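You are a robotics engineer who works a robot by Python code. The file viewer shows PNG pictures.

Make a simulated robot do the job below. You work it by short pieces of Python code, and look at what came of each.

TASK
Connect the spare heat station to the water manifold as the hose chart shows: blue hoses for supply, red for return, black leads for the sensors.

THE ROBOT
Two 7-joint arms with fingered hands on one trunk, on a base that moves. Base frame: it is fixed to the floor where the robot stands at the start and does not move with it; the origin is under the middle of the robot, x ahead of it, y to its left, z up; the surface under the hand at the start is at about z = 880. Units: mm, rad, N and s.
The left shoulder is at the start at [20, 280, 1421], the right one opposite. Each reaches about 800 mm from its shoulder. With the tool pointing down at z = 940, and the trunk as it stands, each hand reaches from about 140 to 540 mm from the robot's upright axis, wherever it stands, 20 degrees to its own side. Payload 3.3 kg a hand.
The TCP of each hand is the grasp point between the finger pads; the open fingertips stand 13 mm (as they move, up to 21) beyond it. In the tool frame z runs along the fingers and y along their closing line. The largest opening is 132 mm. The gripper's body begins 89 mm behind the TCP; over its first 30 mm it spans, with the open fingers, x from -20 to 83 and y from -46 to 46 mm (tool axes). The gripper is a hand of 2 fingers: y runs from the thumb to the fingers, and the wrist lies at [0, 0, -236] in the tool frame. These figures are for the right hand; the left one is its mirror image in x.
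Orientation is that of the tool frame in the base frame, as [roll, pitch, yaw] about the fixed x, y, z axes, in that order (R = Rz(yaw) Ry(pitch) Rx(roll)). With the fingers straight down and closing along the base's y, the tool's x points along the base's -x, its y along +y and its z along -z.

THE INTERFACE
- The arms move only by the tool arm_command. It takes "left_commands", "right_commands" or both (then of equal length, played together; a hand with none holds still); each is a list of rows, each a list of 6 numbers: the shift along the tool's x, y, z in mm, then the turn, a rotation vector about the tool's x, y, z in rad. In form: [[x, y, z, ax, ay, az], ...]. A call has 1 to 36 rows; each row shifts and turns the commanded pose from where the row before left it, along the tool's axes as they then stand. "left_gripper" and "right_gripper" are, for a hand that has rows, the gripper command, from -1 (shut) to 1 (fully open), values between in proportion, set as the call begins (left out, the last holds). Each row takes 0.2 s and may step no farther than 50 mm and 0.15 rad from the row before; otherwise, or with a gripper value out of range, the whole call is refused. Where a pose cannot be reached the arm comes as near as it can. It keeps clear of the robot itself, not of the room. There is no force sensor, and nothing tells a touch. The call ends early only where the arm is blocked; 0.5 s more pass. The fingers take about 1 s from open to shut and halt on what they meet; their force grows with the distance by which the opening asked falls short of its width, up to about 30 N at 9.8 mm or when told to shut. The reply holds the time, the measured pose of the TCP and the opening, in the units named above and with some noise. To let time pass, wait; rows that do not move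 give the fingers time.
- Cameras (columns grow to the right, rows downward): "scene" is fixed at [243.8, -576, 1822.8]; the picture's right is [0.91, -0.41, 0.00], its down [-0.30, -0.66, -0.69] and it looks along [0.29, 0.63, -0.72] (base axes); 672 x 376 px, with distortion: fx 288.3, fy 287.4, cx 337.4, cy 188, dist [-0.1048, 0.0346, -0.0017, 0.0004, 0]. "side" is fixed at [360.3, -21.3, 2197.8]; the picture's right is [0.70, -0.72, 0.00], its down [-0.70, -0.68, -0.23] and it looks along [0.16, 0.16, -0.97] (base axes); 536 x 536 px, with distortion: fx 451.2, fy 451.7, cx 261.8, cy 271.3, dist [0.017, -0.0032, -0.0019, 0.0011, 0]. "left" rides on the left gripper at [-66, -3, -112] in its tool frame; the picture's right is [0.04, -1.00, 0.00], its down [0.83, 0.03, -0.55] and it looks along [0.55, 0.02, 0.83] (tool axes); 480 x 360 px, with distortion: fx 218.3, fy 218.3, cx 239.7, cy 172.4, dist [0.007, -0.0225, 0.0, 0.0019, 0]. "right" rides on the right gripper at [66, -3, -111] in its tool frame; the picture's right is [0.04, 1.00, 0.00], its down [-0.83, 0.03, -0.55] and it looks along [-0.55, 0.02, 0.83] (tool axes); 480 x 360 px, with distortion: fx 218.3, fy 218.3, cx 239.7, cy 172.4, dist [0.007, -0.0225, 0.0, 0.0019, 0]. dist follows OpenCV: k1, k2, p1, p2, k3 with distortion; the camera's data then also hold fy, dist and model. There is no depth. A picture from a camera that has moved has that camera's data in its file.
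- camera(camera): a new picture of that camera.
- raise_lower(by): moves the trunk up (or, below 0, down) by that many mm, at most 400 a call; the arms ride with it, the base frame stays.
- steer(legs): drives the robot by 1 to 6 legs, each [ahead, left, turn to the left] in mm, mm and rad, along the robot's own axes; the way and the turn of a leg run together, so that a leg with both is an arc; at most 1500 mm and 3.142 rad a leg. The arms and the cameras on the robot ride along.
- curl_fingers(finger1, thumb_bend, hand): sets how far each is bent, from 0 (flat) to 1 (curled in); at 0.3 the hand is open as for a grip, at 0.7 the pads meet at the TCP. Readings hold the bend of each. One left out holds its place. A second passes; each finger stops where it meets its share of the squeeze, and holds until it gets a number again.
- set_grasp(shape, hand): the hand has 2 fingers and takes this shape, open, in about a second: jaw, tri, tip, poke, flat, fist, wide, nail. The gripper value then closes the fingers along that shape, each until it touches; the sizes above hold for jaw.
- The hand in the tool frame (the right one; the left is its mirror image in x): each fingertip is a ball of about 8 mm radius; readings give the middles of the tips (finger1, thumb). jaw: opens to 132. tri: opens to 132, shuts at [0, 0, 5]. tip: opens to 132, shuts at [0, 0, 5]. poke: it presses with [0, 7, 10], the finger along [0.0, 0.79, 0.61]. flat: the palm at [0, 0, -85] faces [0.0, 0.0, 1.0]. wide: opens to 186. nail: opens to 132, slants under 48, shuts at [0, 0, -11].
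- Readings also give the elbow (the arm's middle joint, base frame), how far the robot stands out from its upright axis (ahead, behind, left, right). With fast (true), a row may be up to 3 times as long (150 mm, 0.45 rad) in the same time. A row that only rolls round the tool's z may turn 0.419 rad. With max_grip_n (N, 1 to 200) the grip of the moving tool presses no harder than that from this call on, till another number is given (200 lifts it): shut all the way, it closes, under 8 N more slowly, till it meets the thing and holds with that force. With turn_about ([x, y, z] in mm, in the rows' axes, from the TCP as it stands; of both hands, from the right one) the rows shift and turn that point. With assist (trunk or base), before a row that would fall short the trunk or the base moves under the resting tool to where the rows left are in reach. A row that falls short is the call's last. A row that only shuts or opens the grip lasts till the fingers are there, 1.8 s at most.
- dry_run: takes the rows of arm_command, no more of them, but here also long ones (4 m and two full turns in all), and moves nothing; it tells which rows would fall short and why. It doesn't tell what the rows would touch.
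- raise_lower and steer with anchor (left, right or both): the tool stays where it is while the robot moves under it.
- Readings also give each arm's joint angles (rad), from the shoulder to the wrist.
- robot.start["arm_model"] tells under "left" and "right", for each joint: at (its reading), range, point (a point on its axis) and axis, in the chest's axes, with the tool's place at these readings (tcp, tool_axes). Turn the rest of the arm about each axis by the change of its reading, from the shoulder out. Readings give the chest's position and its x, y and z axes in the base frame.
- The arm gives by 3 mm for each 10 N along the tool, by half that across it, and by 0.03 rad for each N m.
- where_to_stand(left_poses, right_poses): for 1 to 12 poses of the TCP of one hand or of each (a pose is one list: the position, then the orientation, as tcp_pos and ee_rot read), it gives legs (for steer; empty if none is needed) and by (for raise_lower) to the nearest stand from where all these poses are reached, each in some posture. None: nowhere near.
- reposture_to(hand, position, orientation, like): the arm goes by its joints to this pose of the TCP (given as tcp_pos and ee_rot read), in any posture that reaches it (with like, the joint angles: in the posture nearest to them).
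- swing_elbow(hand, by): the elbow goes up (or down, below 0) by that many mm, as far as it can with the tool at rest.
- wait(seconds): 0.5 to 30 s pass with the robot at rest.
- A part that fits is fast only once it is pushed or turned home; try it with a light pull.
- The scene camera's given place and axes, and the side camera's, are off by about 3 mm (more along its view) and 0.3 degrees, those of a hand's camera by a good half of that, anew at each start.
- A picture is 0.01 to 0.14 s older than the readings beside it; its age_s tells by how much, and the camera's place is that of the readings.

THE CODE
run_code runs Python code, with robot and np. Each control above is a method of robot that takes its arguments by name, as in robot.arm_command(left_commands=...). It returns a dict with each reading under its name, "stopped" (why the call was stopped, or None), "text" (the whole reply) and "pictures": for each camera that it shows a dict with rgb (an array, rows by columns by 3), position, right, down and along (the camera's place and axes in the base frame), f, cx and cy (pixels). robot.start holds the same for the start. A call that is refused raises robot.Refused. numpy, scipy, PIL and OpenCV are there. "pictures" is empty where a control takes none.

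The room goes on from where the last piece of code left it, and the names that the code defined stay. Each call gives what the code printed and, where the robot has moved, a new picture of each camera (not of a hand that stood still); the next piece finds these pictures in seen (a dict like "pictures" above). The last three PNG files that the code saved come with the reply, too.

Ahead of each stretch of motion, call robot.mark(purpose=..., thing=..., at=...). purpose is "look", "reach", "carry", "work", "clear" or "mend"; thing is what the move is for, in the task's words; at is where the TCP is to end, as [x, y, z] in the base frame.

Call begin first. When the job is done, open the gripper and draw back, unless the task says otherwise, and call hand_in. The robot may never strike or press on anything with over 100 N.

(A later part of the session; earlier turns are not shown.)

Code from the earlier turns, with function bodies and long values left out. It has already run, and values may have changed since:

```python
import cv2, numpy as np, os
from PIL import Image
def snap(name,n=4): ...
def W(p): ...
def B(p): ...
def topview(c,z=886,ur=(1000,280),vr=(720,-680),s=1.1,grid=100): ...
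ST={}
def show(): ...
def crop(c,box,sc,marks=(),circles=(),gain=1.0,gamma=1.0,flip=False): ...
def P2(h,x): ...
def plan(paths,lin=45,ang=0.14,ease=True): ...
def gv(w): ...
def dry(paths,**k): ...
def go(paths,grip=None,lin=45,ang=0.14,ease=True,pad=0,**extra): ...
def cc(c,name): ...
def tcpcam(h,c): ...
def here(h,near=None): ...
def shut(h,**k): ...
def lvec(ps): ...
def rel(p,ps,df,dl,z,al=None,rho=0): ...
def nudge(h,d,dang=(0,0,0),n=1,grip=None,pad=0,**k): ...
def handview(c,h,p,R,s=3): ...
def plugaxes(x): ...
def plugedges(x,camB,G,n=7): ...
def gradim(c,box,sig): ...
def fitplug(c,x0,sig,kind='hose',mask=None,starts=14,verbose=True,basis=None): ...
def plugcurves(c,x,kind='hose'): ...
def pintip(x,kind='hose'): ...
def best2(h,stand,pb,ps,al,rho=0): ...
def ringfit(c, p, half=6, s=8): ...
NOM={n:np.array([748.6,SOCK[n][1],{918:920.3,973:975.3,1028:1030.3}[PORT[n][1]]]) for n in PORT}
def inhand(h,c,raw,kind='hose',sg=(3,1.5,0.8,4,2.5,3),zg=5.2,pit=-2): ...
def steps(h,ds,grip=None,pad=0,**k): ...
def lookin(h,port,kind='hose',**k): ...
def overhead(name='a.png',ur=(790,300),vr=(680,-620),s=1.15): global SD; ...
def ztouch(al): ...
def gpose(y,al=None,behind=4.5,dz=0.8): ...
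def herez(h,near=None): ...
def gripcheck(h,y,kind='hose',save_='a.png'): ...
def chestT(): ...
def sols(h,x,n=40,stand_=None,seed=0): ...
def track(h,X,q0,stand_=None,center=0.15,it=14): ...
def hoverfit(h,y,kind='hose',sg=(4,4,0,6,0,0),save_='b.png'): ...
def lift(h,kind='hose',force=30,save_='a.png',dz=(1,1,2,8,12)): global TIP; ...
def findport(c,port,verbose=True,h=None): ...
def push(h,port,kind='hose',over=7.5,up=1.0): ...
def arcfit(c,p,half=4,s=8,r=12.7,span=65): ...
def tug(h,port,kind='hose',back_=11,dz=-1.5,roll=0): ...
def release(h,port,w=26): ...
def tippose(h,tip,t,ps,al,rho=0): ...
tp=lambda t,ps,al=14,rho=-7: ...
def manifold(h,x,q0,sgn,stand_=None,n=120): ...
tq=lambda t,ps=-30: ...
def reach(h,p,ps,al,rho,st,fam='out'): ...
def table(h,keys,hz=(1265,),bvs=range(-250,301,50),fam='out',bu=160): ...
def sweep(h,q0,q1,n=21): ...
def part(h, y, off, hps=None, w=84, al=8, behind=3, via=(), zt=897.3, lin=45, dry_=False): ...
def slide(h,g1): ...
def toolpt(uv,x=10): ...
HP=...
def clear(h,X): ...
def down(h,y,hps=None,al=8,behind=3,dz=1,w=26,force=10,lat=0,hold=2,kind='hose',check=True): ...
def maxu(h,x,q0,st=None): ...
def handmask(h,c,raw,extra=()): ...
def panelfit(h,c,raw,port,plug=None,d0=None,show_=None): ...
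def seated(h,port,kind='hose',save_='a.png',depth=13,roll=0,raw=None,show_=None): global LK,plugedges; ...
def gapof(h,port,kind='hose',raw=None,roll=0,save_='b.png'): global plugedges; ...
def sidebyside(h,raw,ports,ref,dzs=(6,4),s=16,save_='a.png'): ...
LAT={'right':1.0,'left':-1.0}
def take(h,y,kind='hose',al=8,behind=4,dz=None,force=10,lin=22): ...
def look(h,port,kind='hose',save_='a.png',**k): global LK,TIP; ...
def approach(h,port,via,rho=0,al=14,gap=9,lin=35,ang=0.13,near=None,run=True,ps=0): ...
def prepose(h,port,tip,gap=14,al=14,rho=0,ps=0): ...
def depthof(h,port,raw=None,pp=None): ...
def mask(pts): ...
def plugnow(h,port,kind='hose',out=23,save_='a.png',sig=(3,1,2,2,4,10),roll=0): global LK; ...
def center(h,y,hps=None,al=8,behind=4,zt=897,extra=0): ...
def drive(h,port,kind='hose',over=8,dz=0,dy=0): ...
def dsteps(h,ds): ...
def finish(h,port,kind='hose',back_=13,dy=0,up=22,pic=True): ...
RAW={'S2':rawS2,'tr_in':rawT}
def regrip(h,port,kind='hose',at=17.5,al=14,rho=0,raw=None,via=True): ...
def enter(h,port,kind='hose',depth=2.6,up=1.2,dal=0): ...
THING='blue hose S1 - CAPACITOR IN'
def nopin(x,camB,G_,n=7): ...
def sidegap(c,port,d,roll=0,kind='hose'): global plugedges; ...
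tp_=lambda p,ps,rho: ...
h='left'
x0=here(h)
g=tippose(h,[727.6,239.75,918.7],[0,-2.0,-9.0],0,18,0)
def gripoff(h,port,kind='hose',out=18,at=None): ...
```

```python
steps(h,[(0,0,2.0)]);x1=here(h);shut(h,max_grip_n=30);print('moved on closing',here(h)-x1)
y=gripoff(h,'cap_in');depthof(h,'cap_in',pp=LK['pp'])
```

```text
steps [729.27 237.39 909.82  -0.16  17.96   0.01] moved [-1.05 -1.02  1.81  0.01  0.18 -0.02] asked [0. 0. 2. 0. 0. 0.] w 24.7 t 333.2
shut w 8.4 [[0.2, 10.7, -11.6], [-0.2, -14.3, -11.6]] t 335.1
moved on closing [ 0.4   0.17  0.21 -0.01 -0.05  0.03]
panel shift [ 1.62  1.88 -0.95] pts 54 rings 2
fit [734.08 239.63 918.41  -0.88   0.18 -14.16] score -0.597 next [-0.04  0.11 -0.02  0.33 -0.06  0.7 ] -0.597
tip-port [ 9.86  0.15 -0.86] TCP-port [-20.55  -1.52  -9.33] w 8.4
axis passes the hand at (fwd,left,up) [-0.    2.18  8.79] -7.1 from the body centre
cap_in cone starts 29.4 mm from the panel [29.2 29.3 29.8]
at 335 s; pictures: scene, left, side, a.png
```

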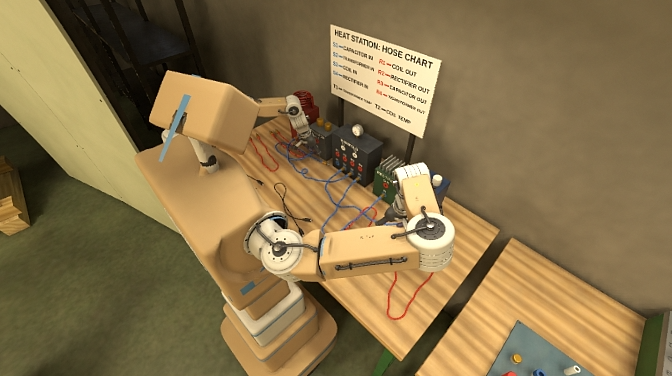

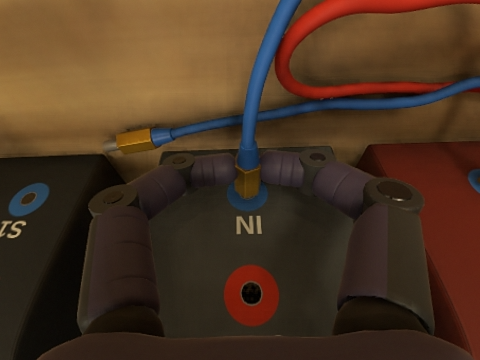

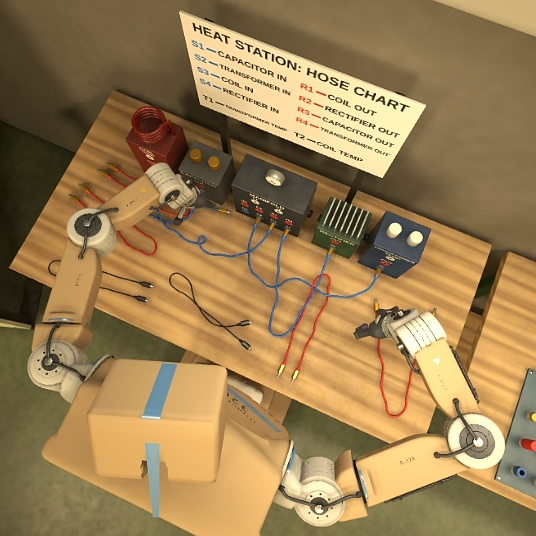

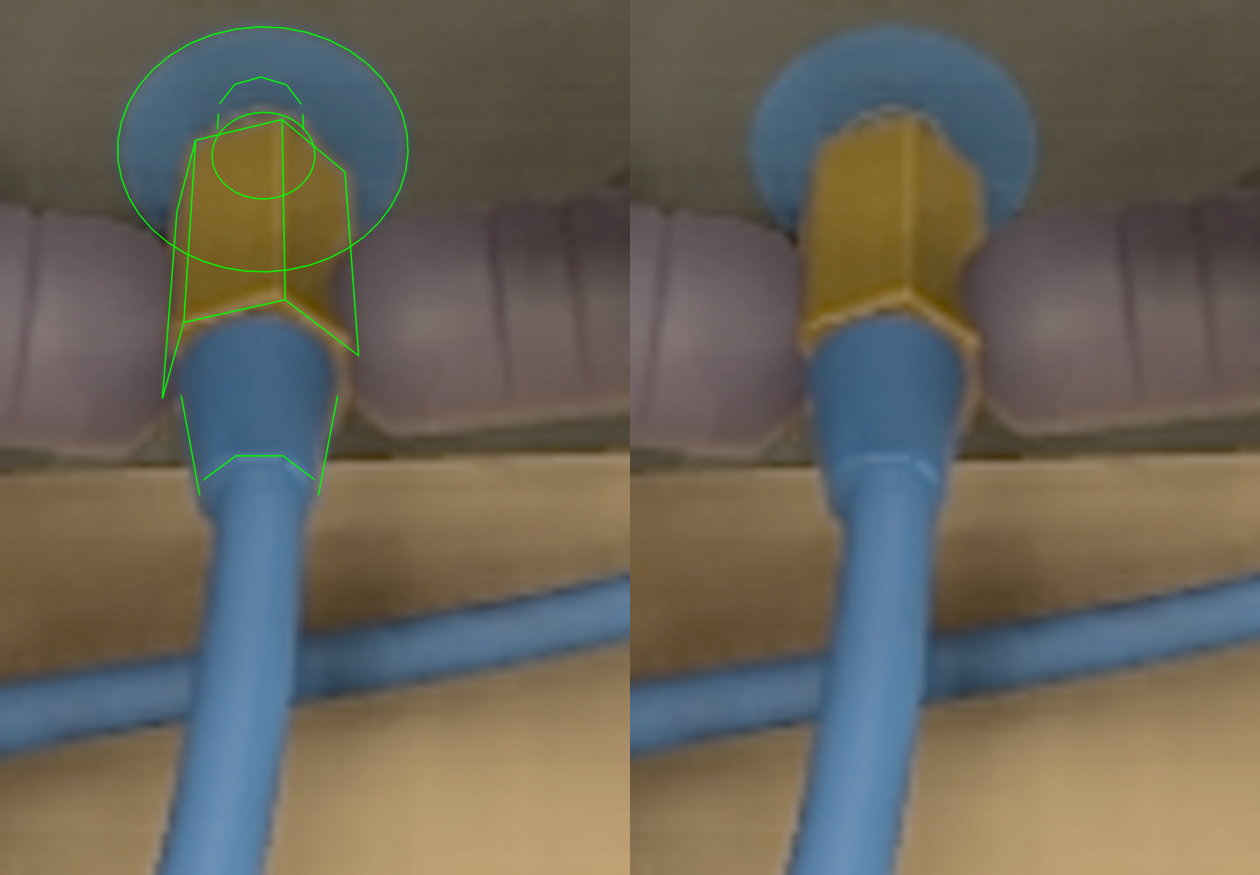

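```python
robot.mark(purpose='work',thing='push the plug into cap_in',at=W(here(h)[:3]+[5.5,0,0]).tolist())
steps(h,[(3,0,0),(3,0,0),(2.5,0,-0.6),(2,0,0),(1.5,0,0.6)],max_grip_n=30)
y=gripoff(h,'cap_in',out=13.5);depthof(h,'cap_in',pp=LK['pp']);show()
```

```text
steps [737.77 237.18 909.04  -0.35  17.57   0.17] moved [ 8.1  -0.38 -0.99 -0.17 -0.35  0.13] asked [12.  0.  0.  0.  0.  0.] w 8.5 t 336.5
panel shift [ 2.82  1.2  -0.98] pts 50 rings 2
fit [740.23 239.08 918.37  -1.17   1.66 -13.41] score -0.573 next [-0.01 -0.03 -0.02  0.15 -0.06 -0.09] -0.572
tip-port [14.79  0.16 -0.19] TCP-port [-13.65  -1.22 -10.28] w 8.5
axis passes the hand at (fwd,left,up) [0.   2.02 9.62] -5.3 from the body centre
cap_in cone starts 24.7 mm from the panel [24.4 24.6 25. ]
t 336.5 stand [159.53 -49.43   0.13] chest [167.9, 10.8, 1276.2]
left [735.41 237.22 907.9   -0.29  17.48   0.14] w 8.5 q [ 1.45  0.37 -1.65  0.84 -1.12 -0.15  0.45] tips [[0.2, 10.7, -11.6], [-0.2, -14.3, -11.6]]
right [ 571.71 -346.58 1016.6    55.29   12.09    0.31] w 26.2 q [ 1.92  0.86 -1.9   1.82 -1.23  0.2   0.01] tips [[-0.6, 21.2, -9.9], [0.5, -21.3, -11.7]]
at 337 s; pictures: scene, left, side, a.png
```

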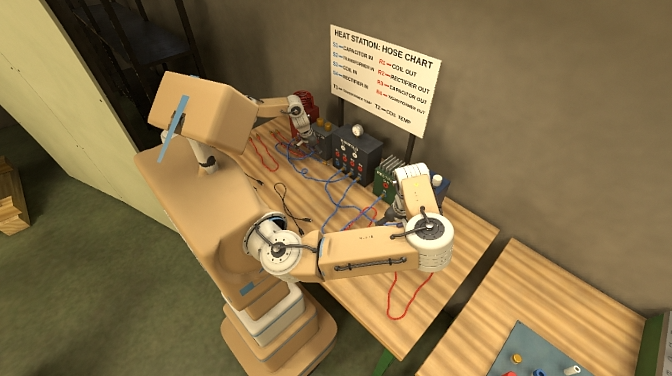

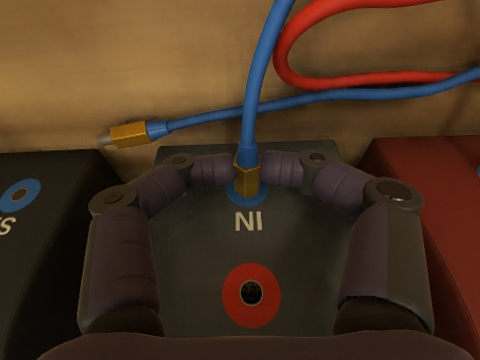

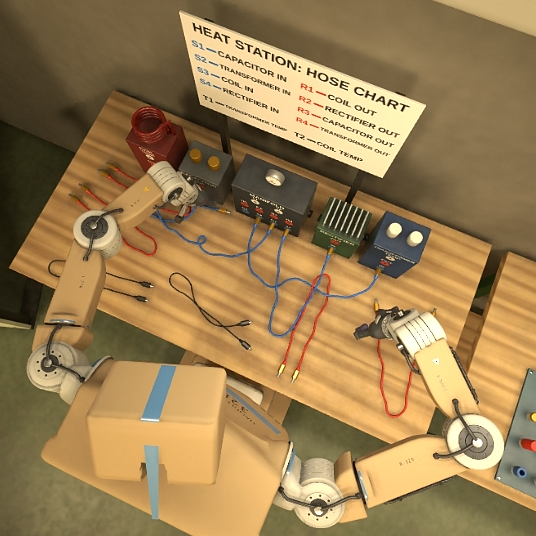

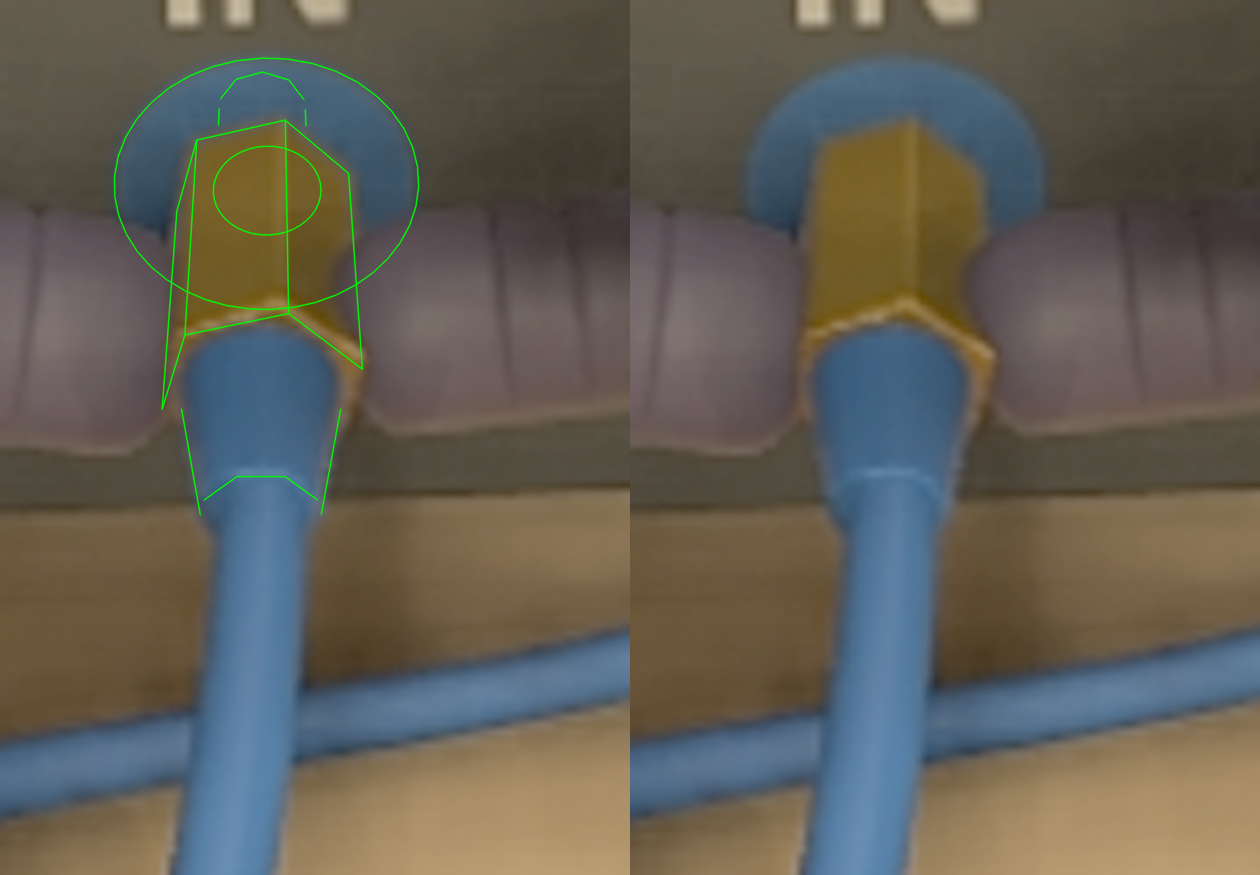

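```python
finish('left','cap_in',back_=10,up=24)
c=cc(RAW['cap_in'],'left');y1=fitplug(c,[730,158,886.8,-80,0,0],(5,5,0,8,0,0))
Image.fromarray(topview(c,886,(760,600),(330,90),4,50)).save('b.png')
```

```text
steps [734.52 238.51 908.86  -0.13  17.82   0.06] moved [-3.25  1.33 -0.18  0.22  0.25 -0.1 ] asked [-10.   0.  -1.   0.   0.   0.] w 9.1 t 337.6
steps [708.03 237.68 934.35  -0.22  17.93   0.07] moved [-26.49  -0.82  25.49  -0.09   0.11   0.  ] asked [-24.   0.  24.   0.   0.   0.] w 26.4 t 339.8
panel shift [ 1.64  2.05 -1.81] pts 79 rings 2
cap_in cone starts 25.2 mm from the panel [25.1 25.2 25.4]
panel shift [ 1.64  2.05 -1.81] pts 79 rings 2
fit [732.64 170.8  886.8  -78.14   0.     0.  ] score -0.639 next [ 0.2  -0.88  0.    0.65  0.    0.  ] -0.638
at 340 s; pictures: scene, left, side, a.png, b.png
```

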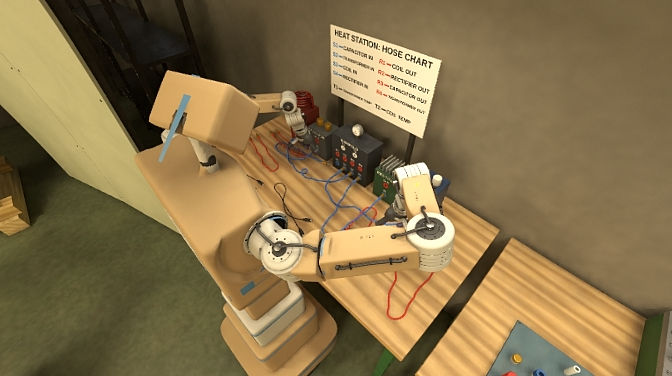

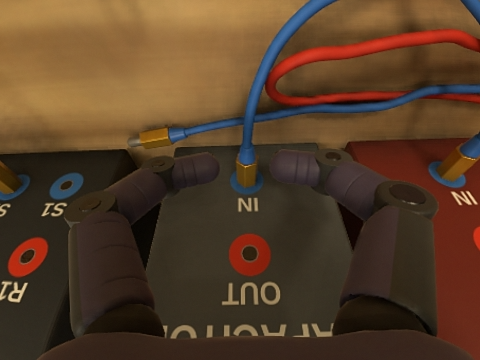

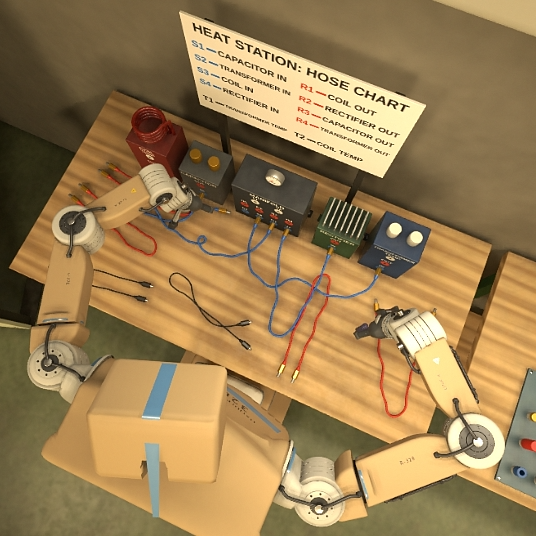

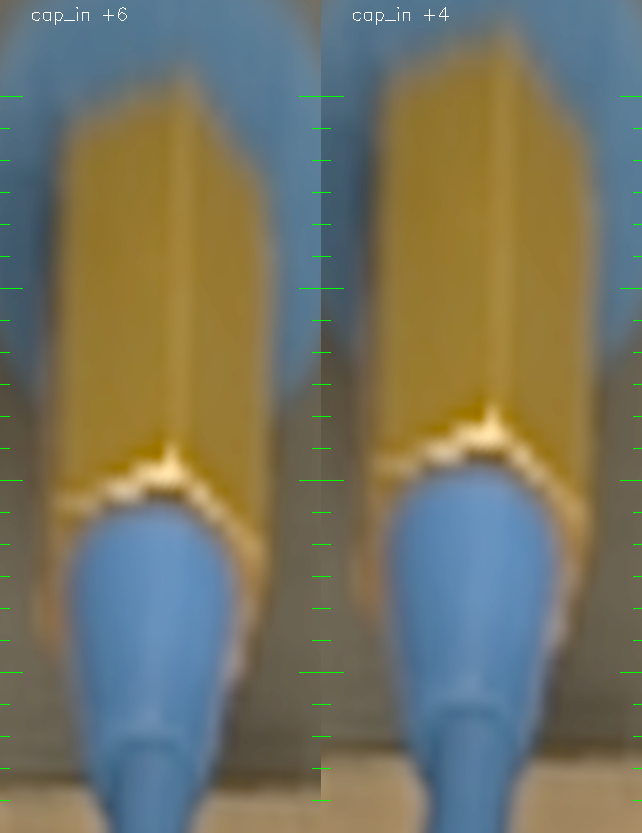

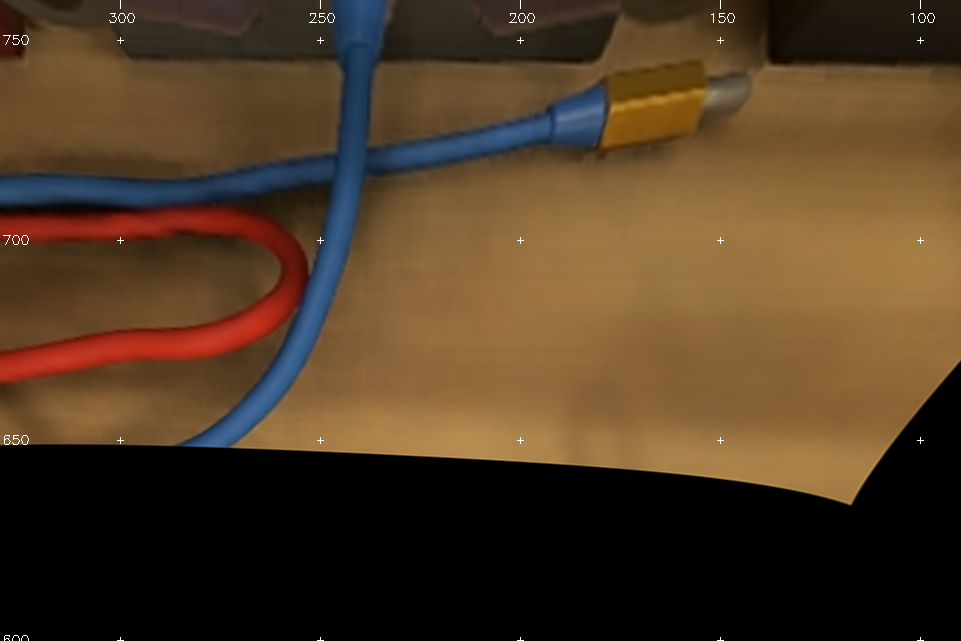

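```python
print(HP)
BOX=[(328,448,1080),(178,298,1040),(-75,132,1080),(-240,-120,1040),(-390,-270,1080)]
def sdbox(P):
    d=np.full(len(P),1e9)
    for v0,v1,zt in BOX:
        q=np.c_[748.6-P[:,0],np.maximum(v0-P[:,1],P[:,1]-v1),P[:,2]-zt];d=np.minimum(d,np.linalg.norm(np.maximum(q,0),axis=1)+np.minimum(q.max(1),0))
    return d
def seg(a,b,r0,r1,n=6): t=np.linspace(0,1,n)[:,None];return np.c_[np.array(a)*(1-t)+np.array(b)*t,r0*(1-t)+r1*t]
def spheres(h,steep=True):
    S=[]
    for s in(1,-1):
        J=[(0,s*50,5),(0,s*55,-20),(0,s*60,-52),(0,s*35,-95)] if steep else [(0,s*12,-11),(0,s*33,-16),(0,s*58,-42),(0,s*35,-95)]
        for i,(r0,r1) in enumerate([(8.5,11),(11,13),(13,13)]): S.append(seg(J[i],J[i+1],r0,r1))
    S+=[seg((0,-26,-108),(0,26,-108),23,23),seg((0,0,-125),(0,0,-125),30,30,1),seg((0,0,-170),(0,0,-236),48,50),seg((30,0,-135),(68,0,-115),15,20)]
    S=np.vstack(S);S[:,0]*=1 if h=='right' else -1;return S
def hs(h,x,steep=True):
    S=spheres(h,steep);p,R=P2(h,x);return B(p+S[:,:3]@R.T),S[:,3]
OBS=np.vstack([seg((745,50.6,920),(715,50.6,920),8,7),seg((715,51,920),(660,46,895),4,4,10),seg((745,238,920),(715,239,920),8,7),seg((715,239,920),(665,255,892),4,4,10)])
def gapto(h,x,steep=True,obs=None):
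    P,r=hs(h,x,steep);obs=OBS if obs is None else obs
    return (sdbox(P)-r).min(),(np.linalg.norm(P[:,None]-obs[None,:,:3],axis=2)-r[:,None]-obs[None,:,3]).min()
st=(159.6,-49.5,1275,0);res=[]
for tv in(162,165,168):
  for ps in(-15,-30,-45,-60):
    for al in(10,15,20,25):
      for rho in(-10,-18,-26):
        x=tippose('left',[751.5,tv,891.5],[0,-50,5],ps,al,rho);a,b=gapto('left',x);b=min(b,gapto('left',x-[40,0,0,0,0,0])[1])
        if a>0 and b>5:
            q,e,mg=reach('left',x[:3],ps,al,rho,st);res.append((round(a,1),round(b,1),round(e,1),round(mg,2),tv,ps,al,rho))
for r_ in sorted(res,reverse=True)[:30]: print(r_)
```

```text
[[ -11.     69.    -47.  ]
 [ -11.     62.    -15.  ]
 [ -11.     45.    -95.  ]
 [ -11.    -69.    -47.  ]
 [ -11.    -62.    -15.  ]
 [ -11.    -45.    -95.  ]
 [  11.     69.    -47.  ]
 [  11.     62.    -15.  ]
 [  11.     45.    -95.  ]
 [  11.    -69.    -47.  ]
 [  11.    -62.    -15.  ]
 [  11.    -45.    -95.  ]
 [  83.     20.    -90.  ]
 [  83.     20.   -125.  ]
 [  83.    -20.    -90.  ]
 [  83.    -20.   -125.  ]
 [ -22.      0.    -95.  ]
 [  48.      0.   -150.  ]
 [  48.      0.   -190.  ]
 [  33.94   33.94 -150.  ]
 [  33.94   33.94 -190.  ]
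 [   0.     48.   -150.  ]
 [   0.     48.   -190.  ]
 [ -33.94   33.94 -150.  ]
 [ -33.94   33.94 -190.  ]
 [ -48.      0.   -150.  ]
 [ -48.      0.   -190.  ]
 [ -33.94  -33.94 -150.  ]
 [ -33.94  -33.94 -190.  ]
 [  -0.    -48.   -150.  ]
 [  -0.    -48.   -190.  ]
 [  33.94  -33.94 -150.  ]
 [  33.94  -33.94 -190.  ]]
at 340 s; pictures: none, as the robot has not moved
```

```python
res=[]
for tu in(750,751.5):
 for tv in(156,160,164):
  for ps in(0,-15,-30,-45,-60,-75):
    for al in(5,10,15,20,25,32):
      for rho in(-26,-18,-10,0,10,18,26):
        x=tippose('left',[tu,tv,891.5],[0,-50,5],ps,al,rho);a,b=gapto('left',x);b=min(b,gapto('left',x-[40,0,0,0,0,0])[1]);P,r=hs('left',x)
        if (P[:,2]-r).min()>881 : res.append((round(min(a,b),1),round(a,1),round(b,1),tu,tv,ps,al,rho))
for r_ in sorted(res,reverse=True)[:25]:
    x=tippose('left',[r_[3],r_[4],891.5],[0,-50,5],*r_[5:]);q,e,mg=reach('left',x[:3],*r_[5:],st);print([float(a) for a in r_],round(e,1),round(mg,2),x[:3])
```

```text
[1.7, 1.7, 8.0, 750.0, 156.0, -30.0, 32.0, 0.0] 0.0 0.62 [722.71 114.02 895.74]
[1.6, 1.6, 58.7, 751.5, 156.0, -75.0, 5.0, 0.0] 0.0 0.03 [703.09 143.48 896.48]
[1.6, 1.6, 58.5, 750.0, 156.0, -75.0, 5.0, 0.0] 0.0 0.06 [701.59 143.48 896.48]
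[0.6, 0.6, 8.0, 751.5, 156.0, -30.0, 32.0, 0.0] 0.0 0.62 [724.21 114.02 895.74]
[0.0, 0.0, 6.9, 750.0, 156.0, -30.0, 25.0, 0.0] 0.0 0.49 [723.17 113.76 896.03]
[-0.3, -0.3, 46.0, 750.0, 156.0, -60.0, 5.0, 0.0] 0.0 0.03 [706.48 131.38 896.48]
[-0.3, -0.3, 45.8, 751.5, 156.0, -60.0, 5.0, 0.0] 0.0 0.0 [707.98 131.38 896.48]
[-0.7, -0.7, 12.0, 750.0, 160.0, -30.0, 32.0, 0.0] 0.0 0.62 [722.71 118.02 895.74]
[-0.8, 0.2, -0.8, 750.0, 164.0, -15.0, 32.0, 0.0] 0.0 0.59 [734.5  116.39 895.74]
[-1.2, 0.1, -1.2, 750.0, 160.0, -15.0, 32.0, -10.0] 0.0 0.64 [734.89 113.83 904.36]
[-1.3, -1.1, -1.3, 751.5, 160.0, -15.0, 32.0, -10.0] 0.0 0.64 [736.39 113.83 904.36]
[-1.3, -1.3, 6.9, 751.5, 156.0, -30.0, 25.0, 0.0] 0.0 0.5 [724.67 113.76 896.03]
[-1.5, -0.8, -1.5, 751.5, 164.0, -15.0, 32.0, 0.0] 0.0 0.59 [736.   116.39 895.74]
[-1.6, -1.6, 8.2, 750.0, 156.0, -15.0, 32.0, -26.0] 0.0 0.7 [736.29 115.07 917.23]
[-1.8, -1.8, 12.0, 751.5, 160.0, -30.0, 32.0, 0.0] 0.0 0.63 [724.21 118.02 895.74]
[-1.8, -1.8, 1.9, 750.0, 160.0, -15.0, 32.0, -18.0] 0.0 0.67 [735.47 116.02 910.98]
[-1.9, -1.9, -1.6, 750.0, 160.0, -15.0, 25.0, -10.0] 0.0 0.52 [735.42 113.74 904.65]
[-2.0, -2.0, 10.9, 750.0, 160.0, -30.0, 25.0, 0.0] 0.0 0.5 [723.17 117.76 896.03]
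[-2.0, -2.0, 6.1, 750.0, 156.0, -30.0, 20.0, 0.0] 0.0 0.42 [723.52 113.55 896.2 ]
[-2.1, 0.4, -2.1, 750.0, 156.0, -15.0, 32.0, -18.0] 0.0 0.67 [735.47 112.02 910.98]
[-2.1, -2.1, 2.7, 750.0, 164.0, -15.0, 32.0, -10.0] 0.0 0.64 [734.89 117.83 904.36]
[-2.2, -0.9, -2.2, 751.5, 156.0, -15.0, 32.0, -18.0] 0.0 0.67 [736.97 112.02 910.98]
[-2.4, -2.4, 54.8, 751.5, 160.0, -75.0, 5.0, 0.0] 0.0 0.04 [703.09 147.48 896.48]
[-2.4, -2.4, 54.6, 750.0, 160.0, -75.0, 5.0, 0.0] 0.0 0.07 [701.59 147.48 896.48]
[-2.4, -2.4, 9.2, 750.0, 156.0, -30.0, 32.0, -10.0] 0.0 0.62 [723.45 115.32 904.36]
at 340 s; pictures: none, as the robot has not moved
```

```python
T84=[0,-50,5]
gA=tippose(h,[740.3,194,890.8],T84,-8,28,-5);gH=tippose(h,[735,194,912],T84,-8,28,-5);gE=tippose(h,[672,186,890.8],T84,-12,24,-5)
print(gA,gapto(h,gA),gapto(h,gH),gapto(h,gE))
x0=here(h);mid=0.5*(x0+gH)+[-14,0,22,0,0,0];path=[x0,mid,gH+[-4,0,10,0,0,0],gH]
X=plan({h:path},lin=32)[h];print([np.round(gapto(h,x),0) for x in X]);print([np.round(gapto(h,x,False),0) for x in X])
dry({h:path+[gA,gE]},lin=32)
```

```text
[731.1  145.38 899.56  -8.    28.    -5.  ] (np.float64(-0.1999999999998181), np.float64(12.51007584894531)) (np.float64(5.100000000000136), np.float64(20.279351923753083)) (np.float64(68.10000000000002), np.float64(31.174102301907787))
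[array([30., 34.]), array([30., 21.]), array([28.,  3.]), array([22.,  7.]), array([10., 20.]), array([ 5., 20.])]
[array([34., 13.]), array([35., 16.]), array([35., 22.]), array([30., 29.]), array([19., 30.]), array([14., 25.])]
8 rows: every row is in reach
left fingertips at the last pose, as now bent (base frame): [[571.0, 336.0, 910.0], [564.0, 378.0, 907.0]]
at 340 s; pictures: scene, side
```

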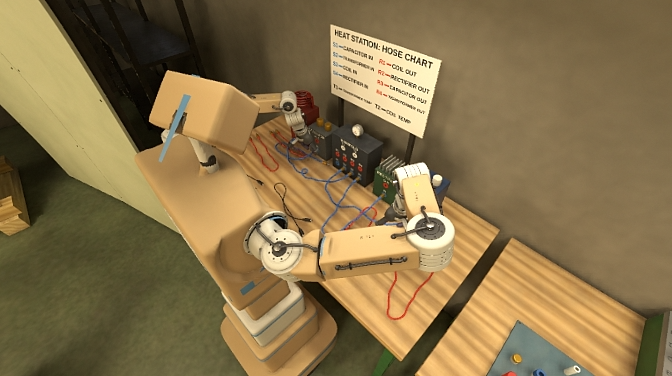

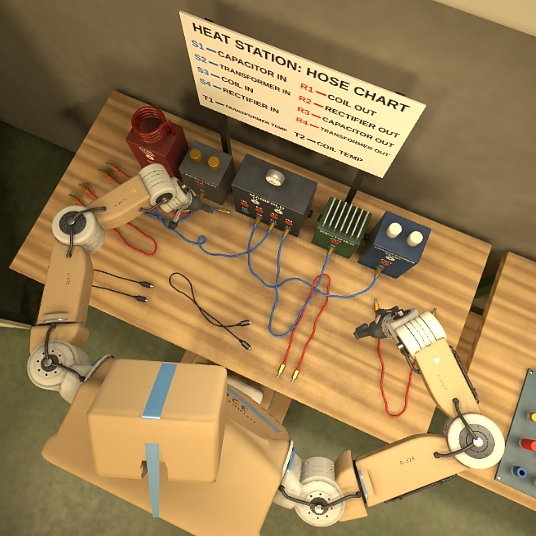

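```python
mid=0.5*(x0+gH)+[-16,0,30,0,0,0];path=[x0,mid,gH+[-5,0,12,0,0,0],gH]
robot.mark(purpose='reach',thing=THING,at=W(gA[:3]).tolist())
go({h:path},grip={h:gv(84)},lin=28)
raw=snap(h,5);c=cc(raw,h);pp=panelfit(h,c,raw,'cap_in',(NOM['cap_in']-[5,0,1],NOM['cap_in']-[45,0,1],8));p,R=tcpcam(h,raw)
th=B(p+R@np.array(ST['left_fingertips'][1]));print('thumb',th,ST['left_fingertips'],'port',pp)
y1=fitplug(c,y1,(4,4,0,8,0,0))
Image.fromarray(np.hstack([crop(c,(150,80,450,280),3,[W(th)],plugcurves(c,y1),gamma=0.7,flip=True)])).save('a.png')
```

```text
left 5 rows -> [724.96 146.38 920.4   -7.64  28.19  -4.88] err [-0.84  0.99 -0.36  0.36  0.19  0.12] w 84.0 q [ 1.38  0.46 -1.55  1.3  -0.99 -0.39  0.59]
Traceback (most recent call last):
  File "code125", line 30, in panelfit
    g=np.arange(-4,4.1,1.);d=min((d0+[0,a,b] for a in g for b in g),key=lambda d:sc(d,1.6,1.2))
                             ~~~^^^^^^^^^^^^^^^^^^^^^^^^^^^^^^^^^^^^^^^^^^^^^^^^^^^^^^^^^^^^^^^
  File "code125", line 30, in <lambda>
    g=np.arange(-4,4.1,1.);d=min((d0+[0,a,b] for a in g for b in g),key=lambda d:sc(d,1.6,1.2))
                                                                                 ~~^^^^^^^^^^^
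  File "code125", line 28, in sc
    g=samp(ims[s],P+d-e*N)-samp(ims[s],P+d+e*N);v=np.linalg.norm(g,axis=1)*((g*col).sum(1)>-0.01)
      ~~~~^^^^^^^^^^^^^^^^
  File "code125", line 25, in samp
    def samp(I,X): q=proj(c,W(X)).astype(np.float32)[None];return cv2.remap(I,q[...,0],q[...,1],cv2.INTER_CUBIC)[0]
                                                                  ~~~~~~~~~^^^^^^^^^^^^^^^^^^^^^^^^^^^^^^^^^^^^^
cv2.error: OpenCV(4.12.0) /io/opencv/modules/imgproc/src/imgwarp.cpp:1703: error: (-215:Assertion failed) !_map1.empty() in function 'remap'
at 341 s; pictures: scene, left, side
```

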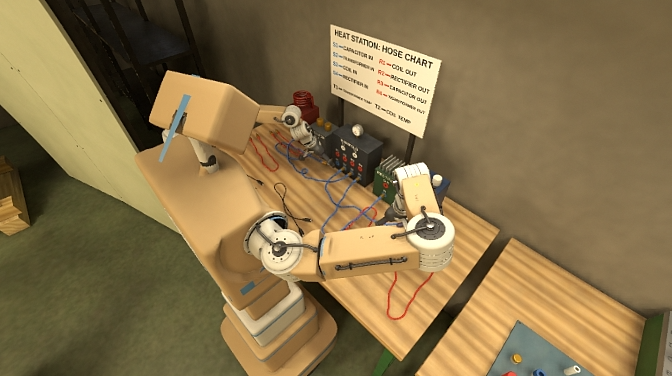

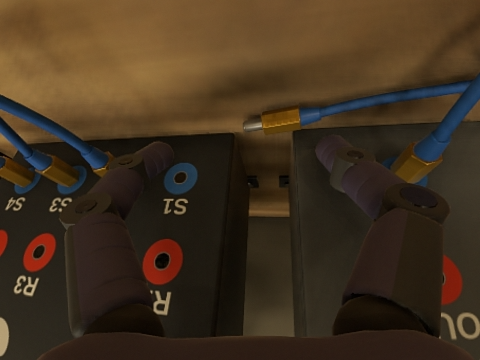

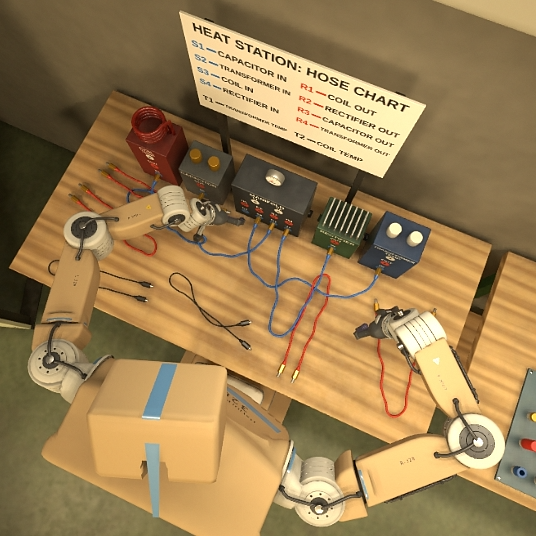

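```python
p,R=tcpcam(h,raw)
th=B(p+R@np.array(ST['left_fingertips'][1]));print('thumb',th,ST['left_fingertips'])
y1=fitplug(c,y1,(4,4,0,8,0,0))
pS=panelfit(h,c,raw,'S1',(NOM['S2']-[5,0,1],NOM['S2']-[45,0,1],8))
edge=[W(np.array([[u_,v_,880.3] for v_ in np.linspace(178,298,10)])) for u_ in(748.6,)]+[W(np.array([[748.6,v_,880.3] for v_ in np.linspace(-75,132,10)]))]
Image.fromarray(np.hstack([crop(c,(150,80,450,230),4,[W(th),W([740.3,194,890.8]),W([740.3,194,880.3])],plugcurves(c,y1)+edge,gamma=0.6,flip=True)])).save('a.png')
```

```text
thumb [735.91 197.55 912.6 ] [[-0.5, 50.5, 5.1], [0.6, -50.5, 5.7]]
fit [735.46 170.25 886.8  -79.89   0.     0.  ] score -0.687 next [0.02 0.06 0.   0.08 0.   0.  ] -0.687
panel shift [ 1.93  2.76 -0.17] pts 105 rings 3
at 341 s; pictures: a.png
```

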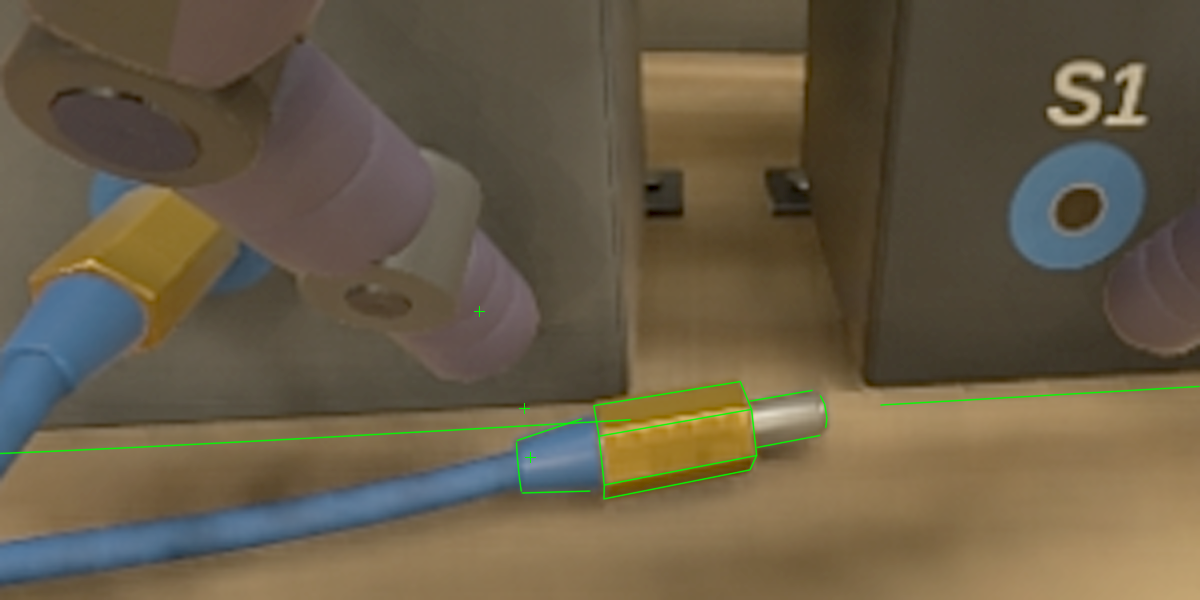

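```python
x0=here(h);gA=x0+[6.0,-0.5,-21.3,0,0,0]
go({h:[x0,x0+[5.3,-0.3,-9,0,0,0],gA]},lin=9)
raw=snap(h,3);c=cc(raw,h);p,R=tcpcam(h,raw);th=B(p+R@np.array(ST['left_fingertips'][1]));print('thumb',th,ST['left_fingertips'])
Image.fromarray(crop(c,(200,100,420,220),5,[W(th)],gamma=0.6,flip=True)).save('a.png')
```

```text
left 4 rows -> [731.11 144.55 898.1   -7.74  28.29  -4.72] err [-1.   -3.44 -2.15 -0.14  0.09  0.08] w 84.0 q [ 1.34  0.43 -1.57  1.22 -0.92 -0.38  0.53]
thumb [742.72 193.21 889.61] [[-0.5, 50.5, 5.1], [0.6, -50.5, 5.7]]
at 342 s; pictures: scene, left, side, a.png
```

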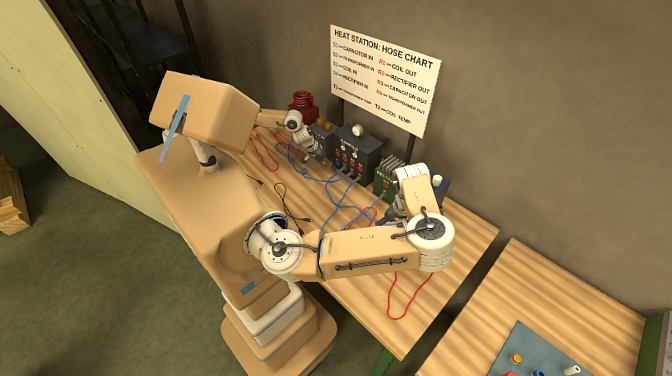

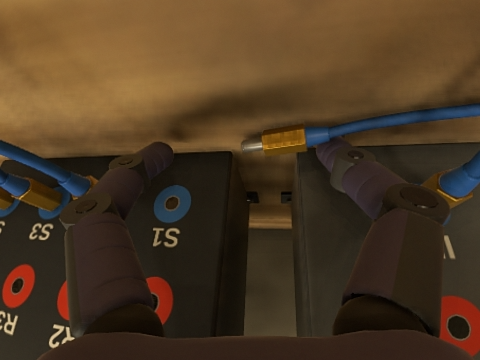

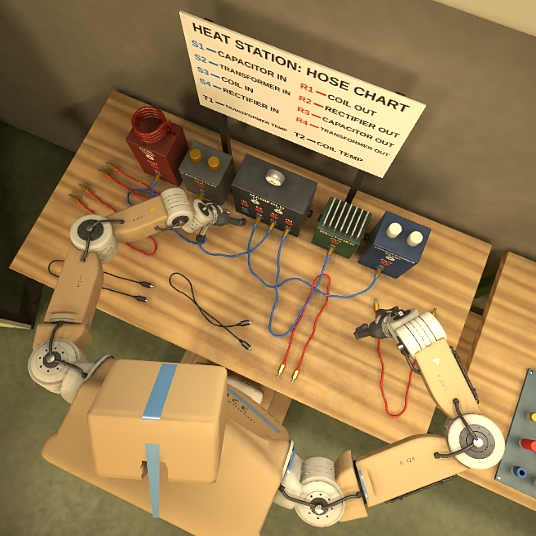

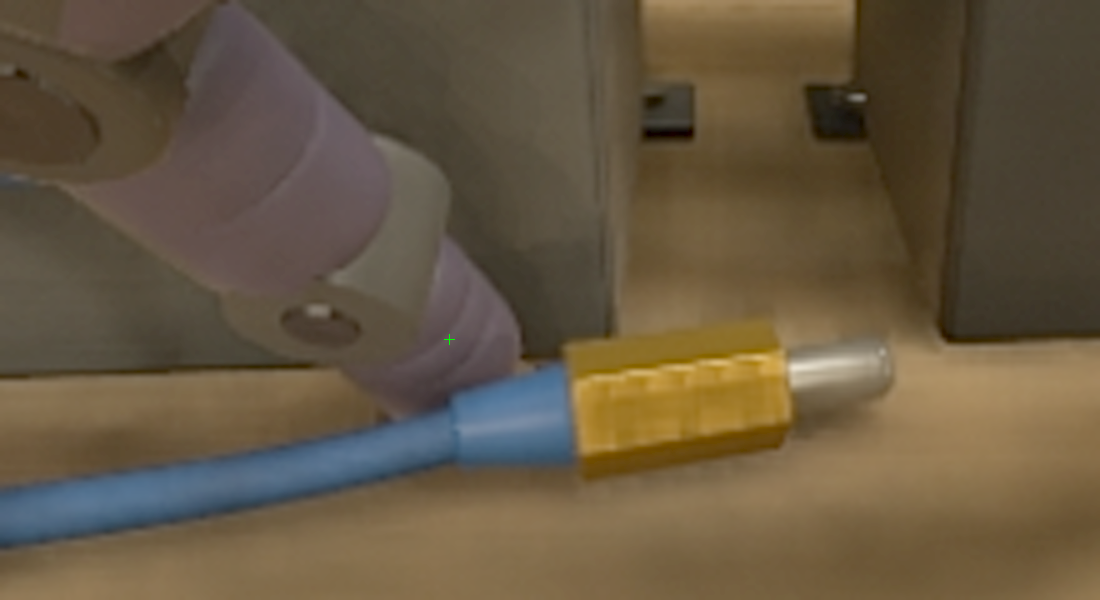

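```python
x0=here(h);robot.mark(purpose='work',thing='draw the plug of '+THING+' away from the boxes',at=W(x0[:3]+[-68,-8,1]).tolist())
go({h:[x0,x0+[-34,-3,0.6,0,0,0],x0+[-68,-8,1,0,0,0]]},lin=13)
raw=snap(h,3);c=cc(raw,h);p,R=tcpcam(h,raw);th=B(p+R@np.array(ST['left_fingertips'][1]));print('thumb',th,ST['left_fingertips'])
Image.fromarray(topview(c,886,(760,610),(300,80),4,50)).save('a.png')
```

```text
left 7 rows -> [663.39 137.6  900.1   -7.65  28.02  -4.94] err [-1.41  1.45  0.63  0.07 -0.26 -0.24] w 84.5 q [ 1.29  0.56 -1.54  1.61 -1.03 -0.56  0.76]
thumb [674.49 187.35 891.45] [[-0.5, 50.5, 5.1], [0.6, -50.5, 5.7]]
at 344 s; pictures: scene, left, side, a.png
```

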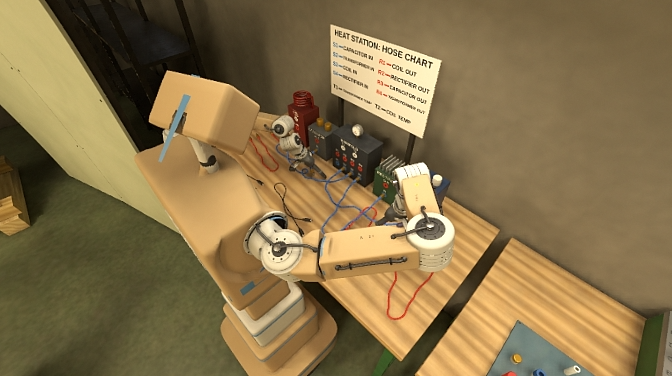

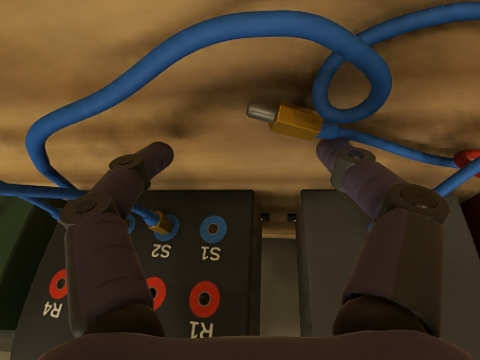

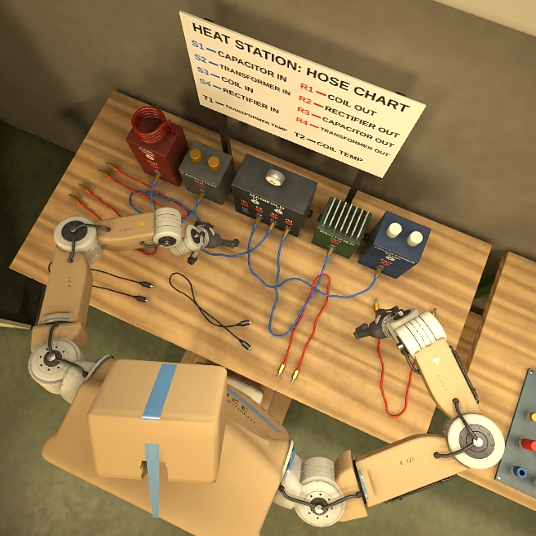

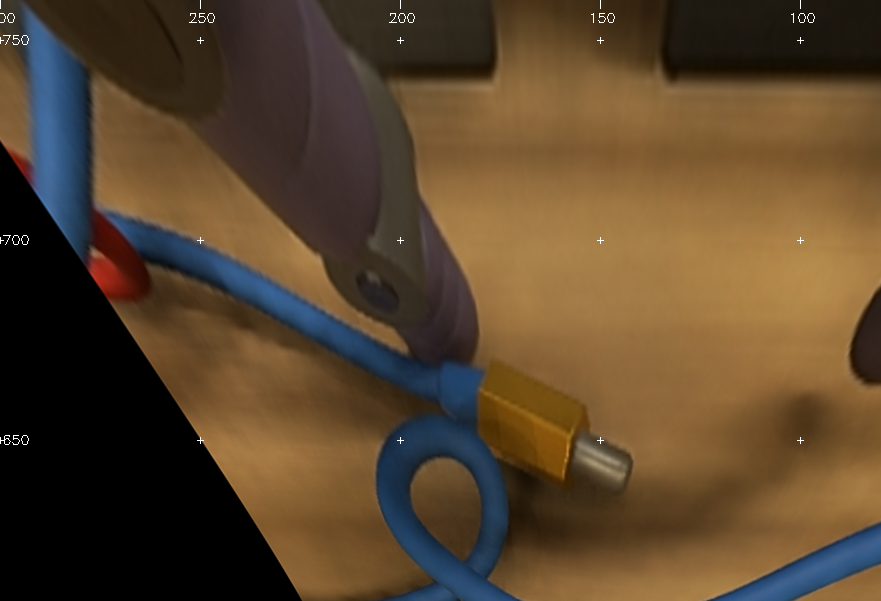

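```python
y1=fitplug(c,[656,168,886.8,-112,0,0],(5,5,0,8,0,25))
F84=[0,50.5,5.1]
k0=tippose(h,[629,156,892.5],F84,-92,6,0);k1=tippose(h,[639.5,172,892.3],F84,-100,7,0);k2=tippose(h,[635,183,892.2],F84,-106,8,0)
k3=rel(y1[:2],y1[3],-5*np.sin(np.radians(8))-4,LAT[h],897,8)
for k in(k0,k1,k2,k3): print(k,gapto(h,k),reach(h,k[:3],*k[3:],st)[1:])
x0=here(h);path=[x0,x0+[2,0,22,-4,-2,1],np.r_[668,152,950,-55,14,-1],k0+[-3,0,36,4,0,0],k0+[0,0,16,0,0,0],k0]
X=plan({h:path},lin=32)[h];print([np.round(gapto(h,x),0).tolist() for x in X]);print([round((hs(h,x)[0][:,2]-hs(h,x)[1]).min()) for x in X])
dry({h:path+[k1,k2,k3]},lin=32)
```

```text
fit [ 652.2   165.96  886.8  -117.64    0.     10.19] score -0.622 next [0.01 0.01 0.   0.05 0.   0.01] -0.622
[679.49 154.77 897.57 -92.     6.     0.  ] (np.float64(8.815909405449379), np.float64(62.96082602787432)) (np.float64(2.440475056898304e-08), np.float64(0.3441656166147329))
[ 689.34  163.84  897.36 -100.      7.      0.  ] (np.float64(3.864903881548649), np.float64(57.164712921930544)) (np.float64(3.241340441129736e-08), np.float64(0.13528177208720482))
[ 683.74  169.76  897.25 -106.      8.      0.  ] (np.float64(5.089634459965776), np.float64(55.80443511071542)) (np.float64(2.4711536933123947e-08), np.float64(0.1637324105226865))
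[ 653.49  170.58  897.   -117.64    8.      0.  ] (np.float64(29.23950704166414), np.float64(57.73544641452831)) (np.float64(1.4839819930483247e-10), np.float64(0.26954669459626235))
[[67.0, 30.0], [62.0, 34.0], [55.0, 42.0], [49.0, 40.0], [44.0, 40.0], [38.0, 42.0], [30.0, 45.0], [22.0, 48.0], [15.0, 52.0], [9.0, 56.0], [4.0, 60.0], [6.0, 65.0], [9.0, 65.0], [9.0, 63.0]]
[883, 897, 908, 916, 921, 926, 929, 930, 930, 928, 924, 917, 898, 884]
16 rows: every row is in reach
left fingertips at the last pose, as now bent (base frame): [[505.0, 389.0, 891.0], [605.0, 375.0, 891.0]]
at 344 s; pictures: scene, side
```

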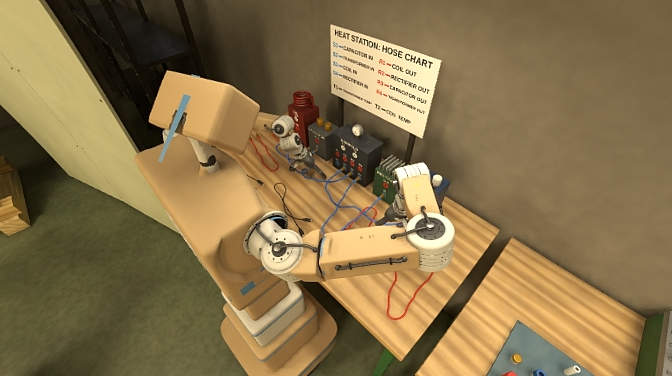

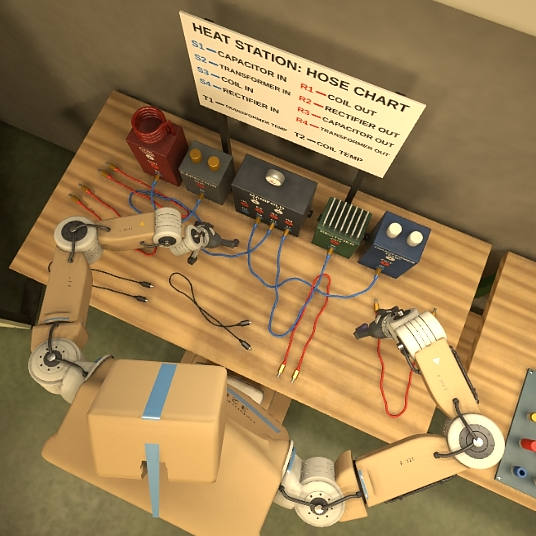

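```python
k0=tippose(h,[622,157,892.5],F84,-104,6,0);print(k0,gapto(h,k0))
path=[x0,x0+[2,0,22,-4,-2,1],np.r_[664,148,946,-58,14,-1],k0+[-1,0,32,0,0,0]]
X=plan({h:path},lin=36)[h];print(min(min(gapto(h,x)) for x in X))
robot.mark(purpose='reach',thing=THING,at=W(k3[:3]).tolist())
go({h:path},lin=36)
raw=snap(h,4);c=cc(raw,h);y1=fitplug(c,y1,(5,5,0,8,0,20))
Image.fromarray(topview(c,886,(740,570),(280,80),4,50)).save('a.png')
overhead('b.png',(760,540),(480,0),2.5)
```

```text
[ 671.13  145.3   897.57 -104.      6.      0.  ] (np.float64(5.391865877069648), np.float64(62.84232844304293))
6.368467075503407
left 14 rows -> [ 669.35  143.41  927.4  -104.05    6.02   -0.09] err [-0.78 -1.89 -2.17 -0.05  0.02 -0.09] w 84.0 q [ 1.63  0.08 -2.08  0.72 -1.2   0.5  -1.1 ]
fit [ 652.73  166.36  886.8  -118.33    0.      2.86] score -0.725 next [ 0.    0.02  0.   -0.    0.    0.11] -0.725
at 348 s; pictures: scene, left, side, a.png, b.png
```

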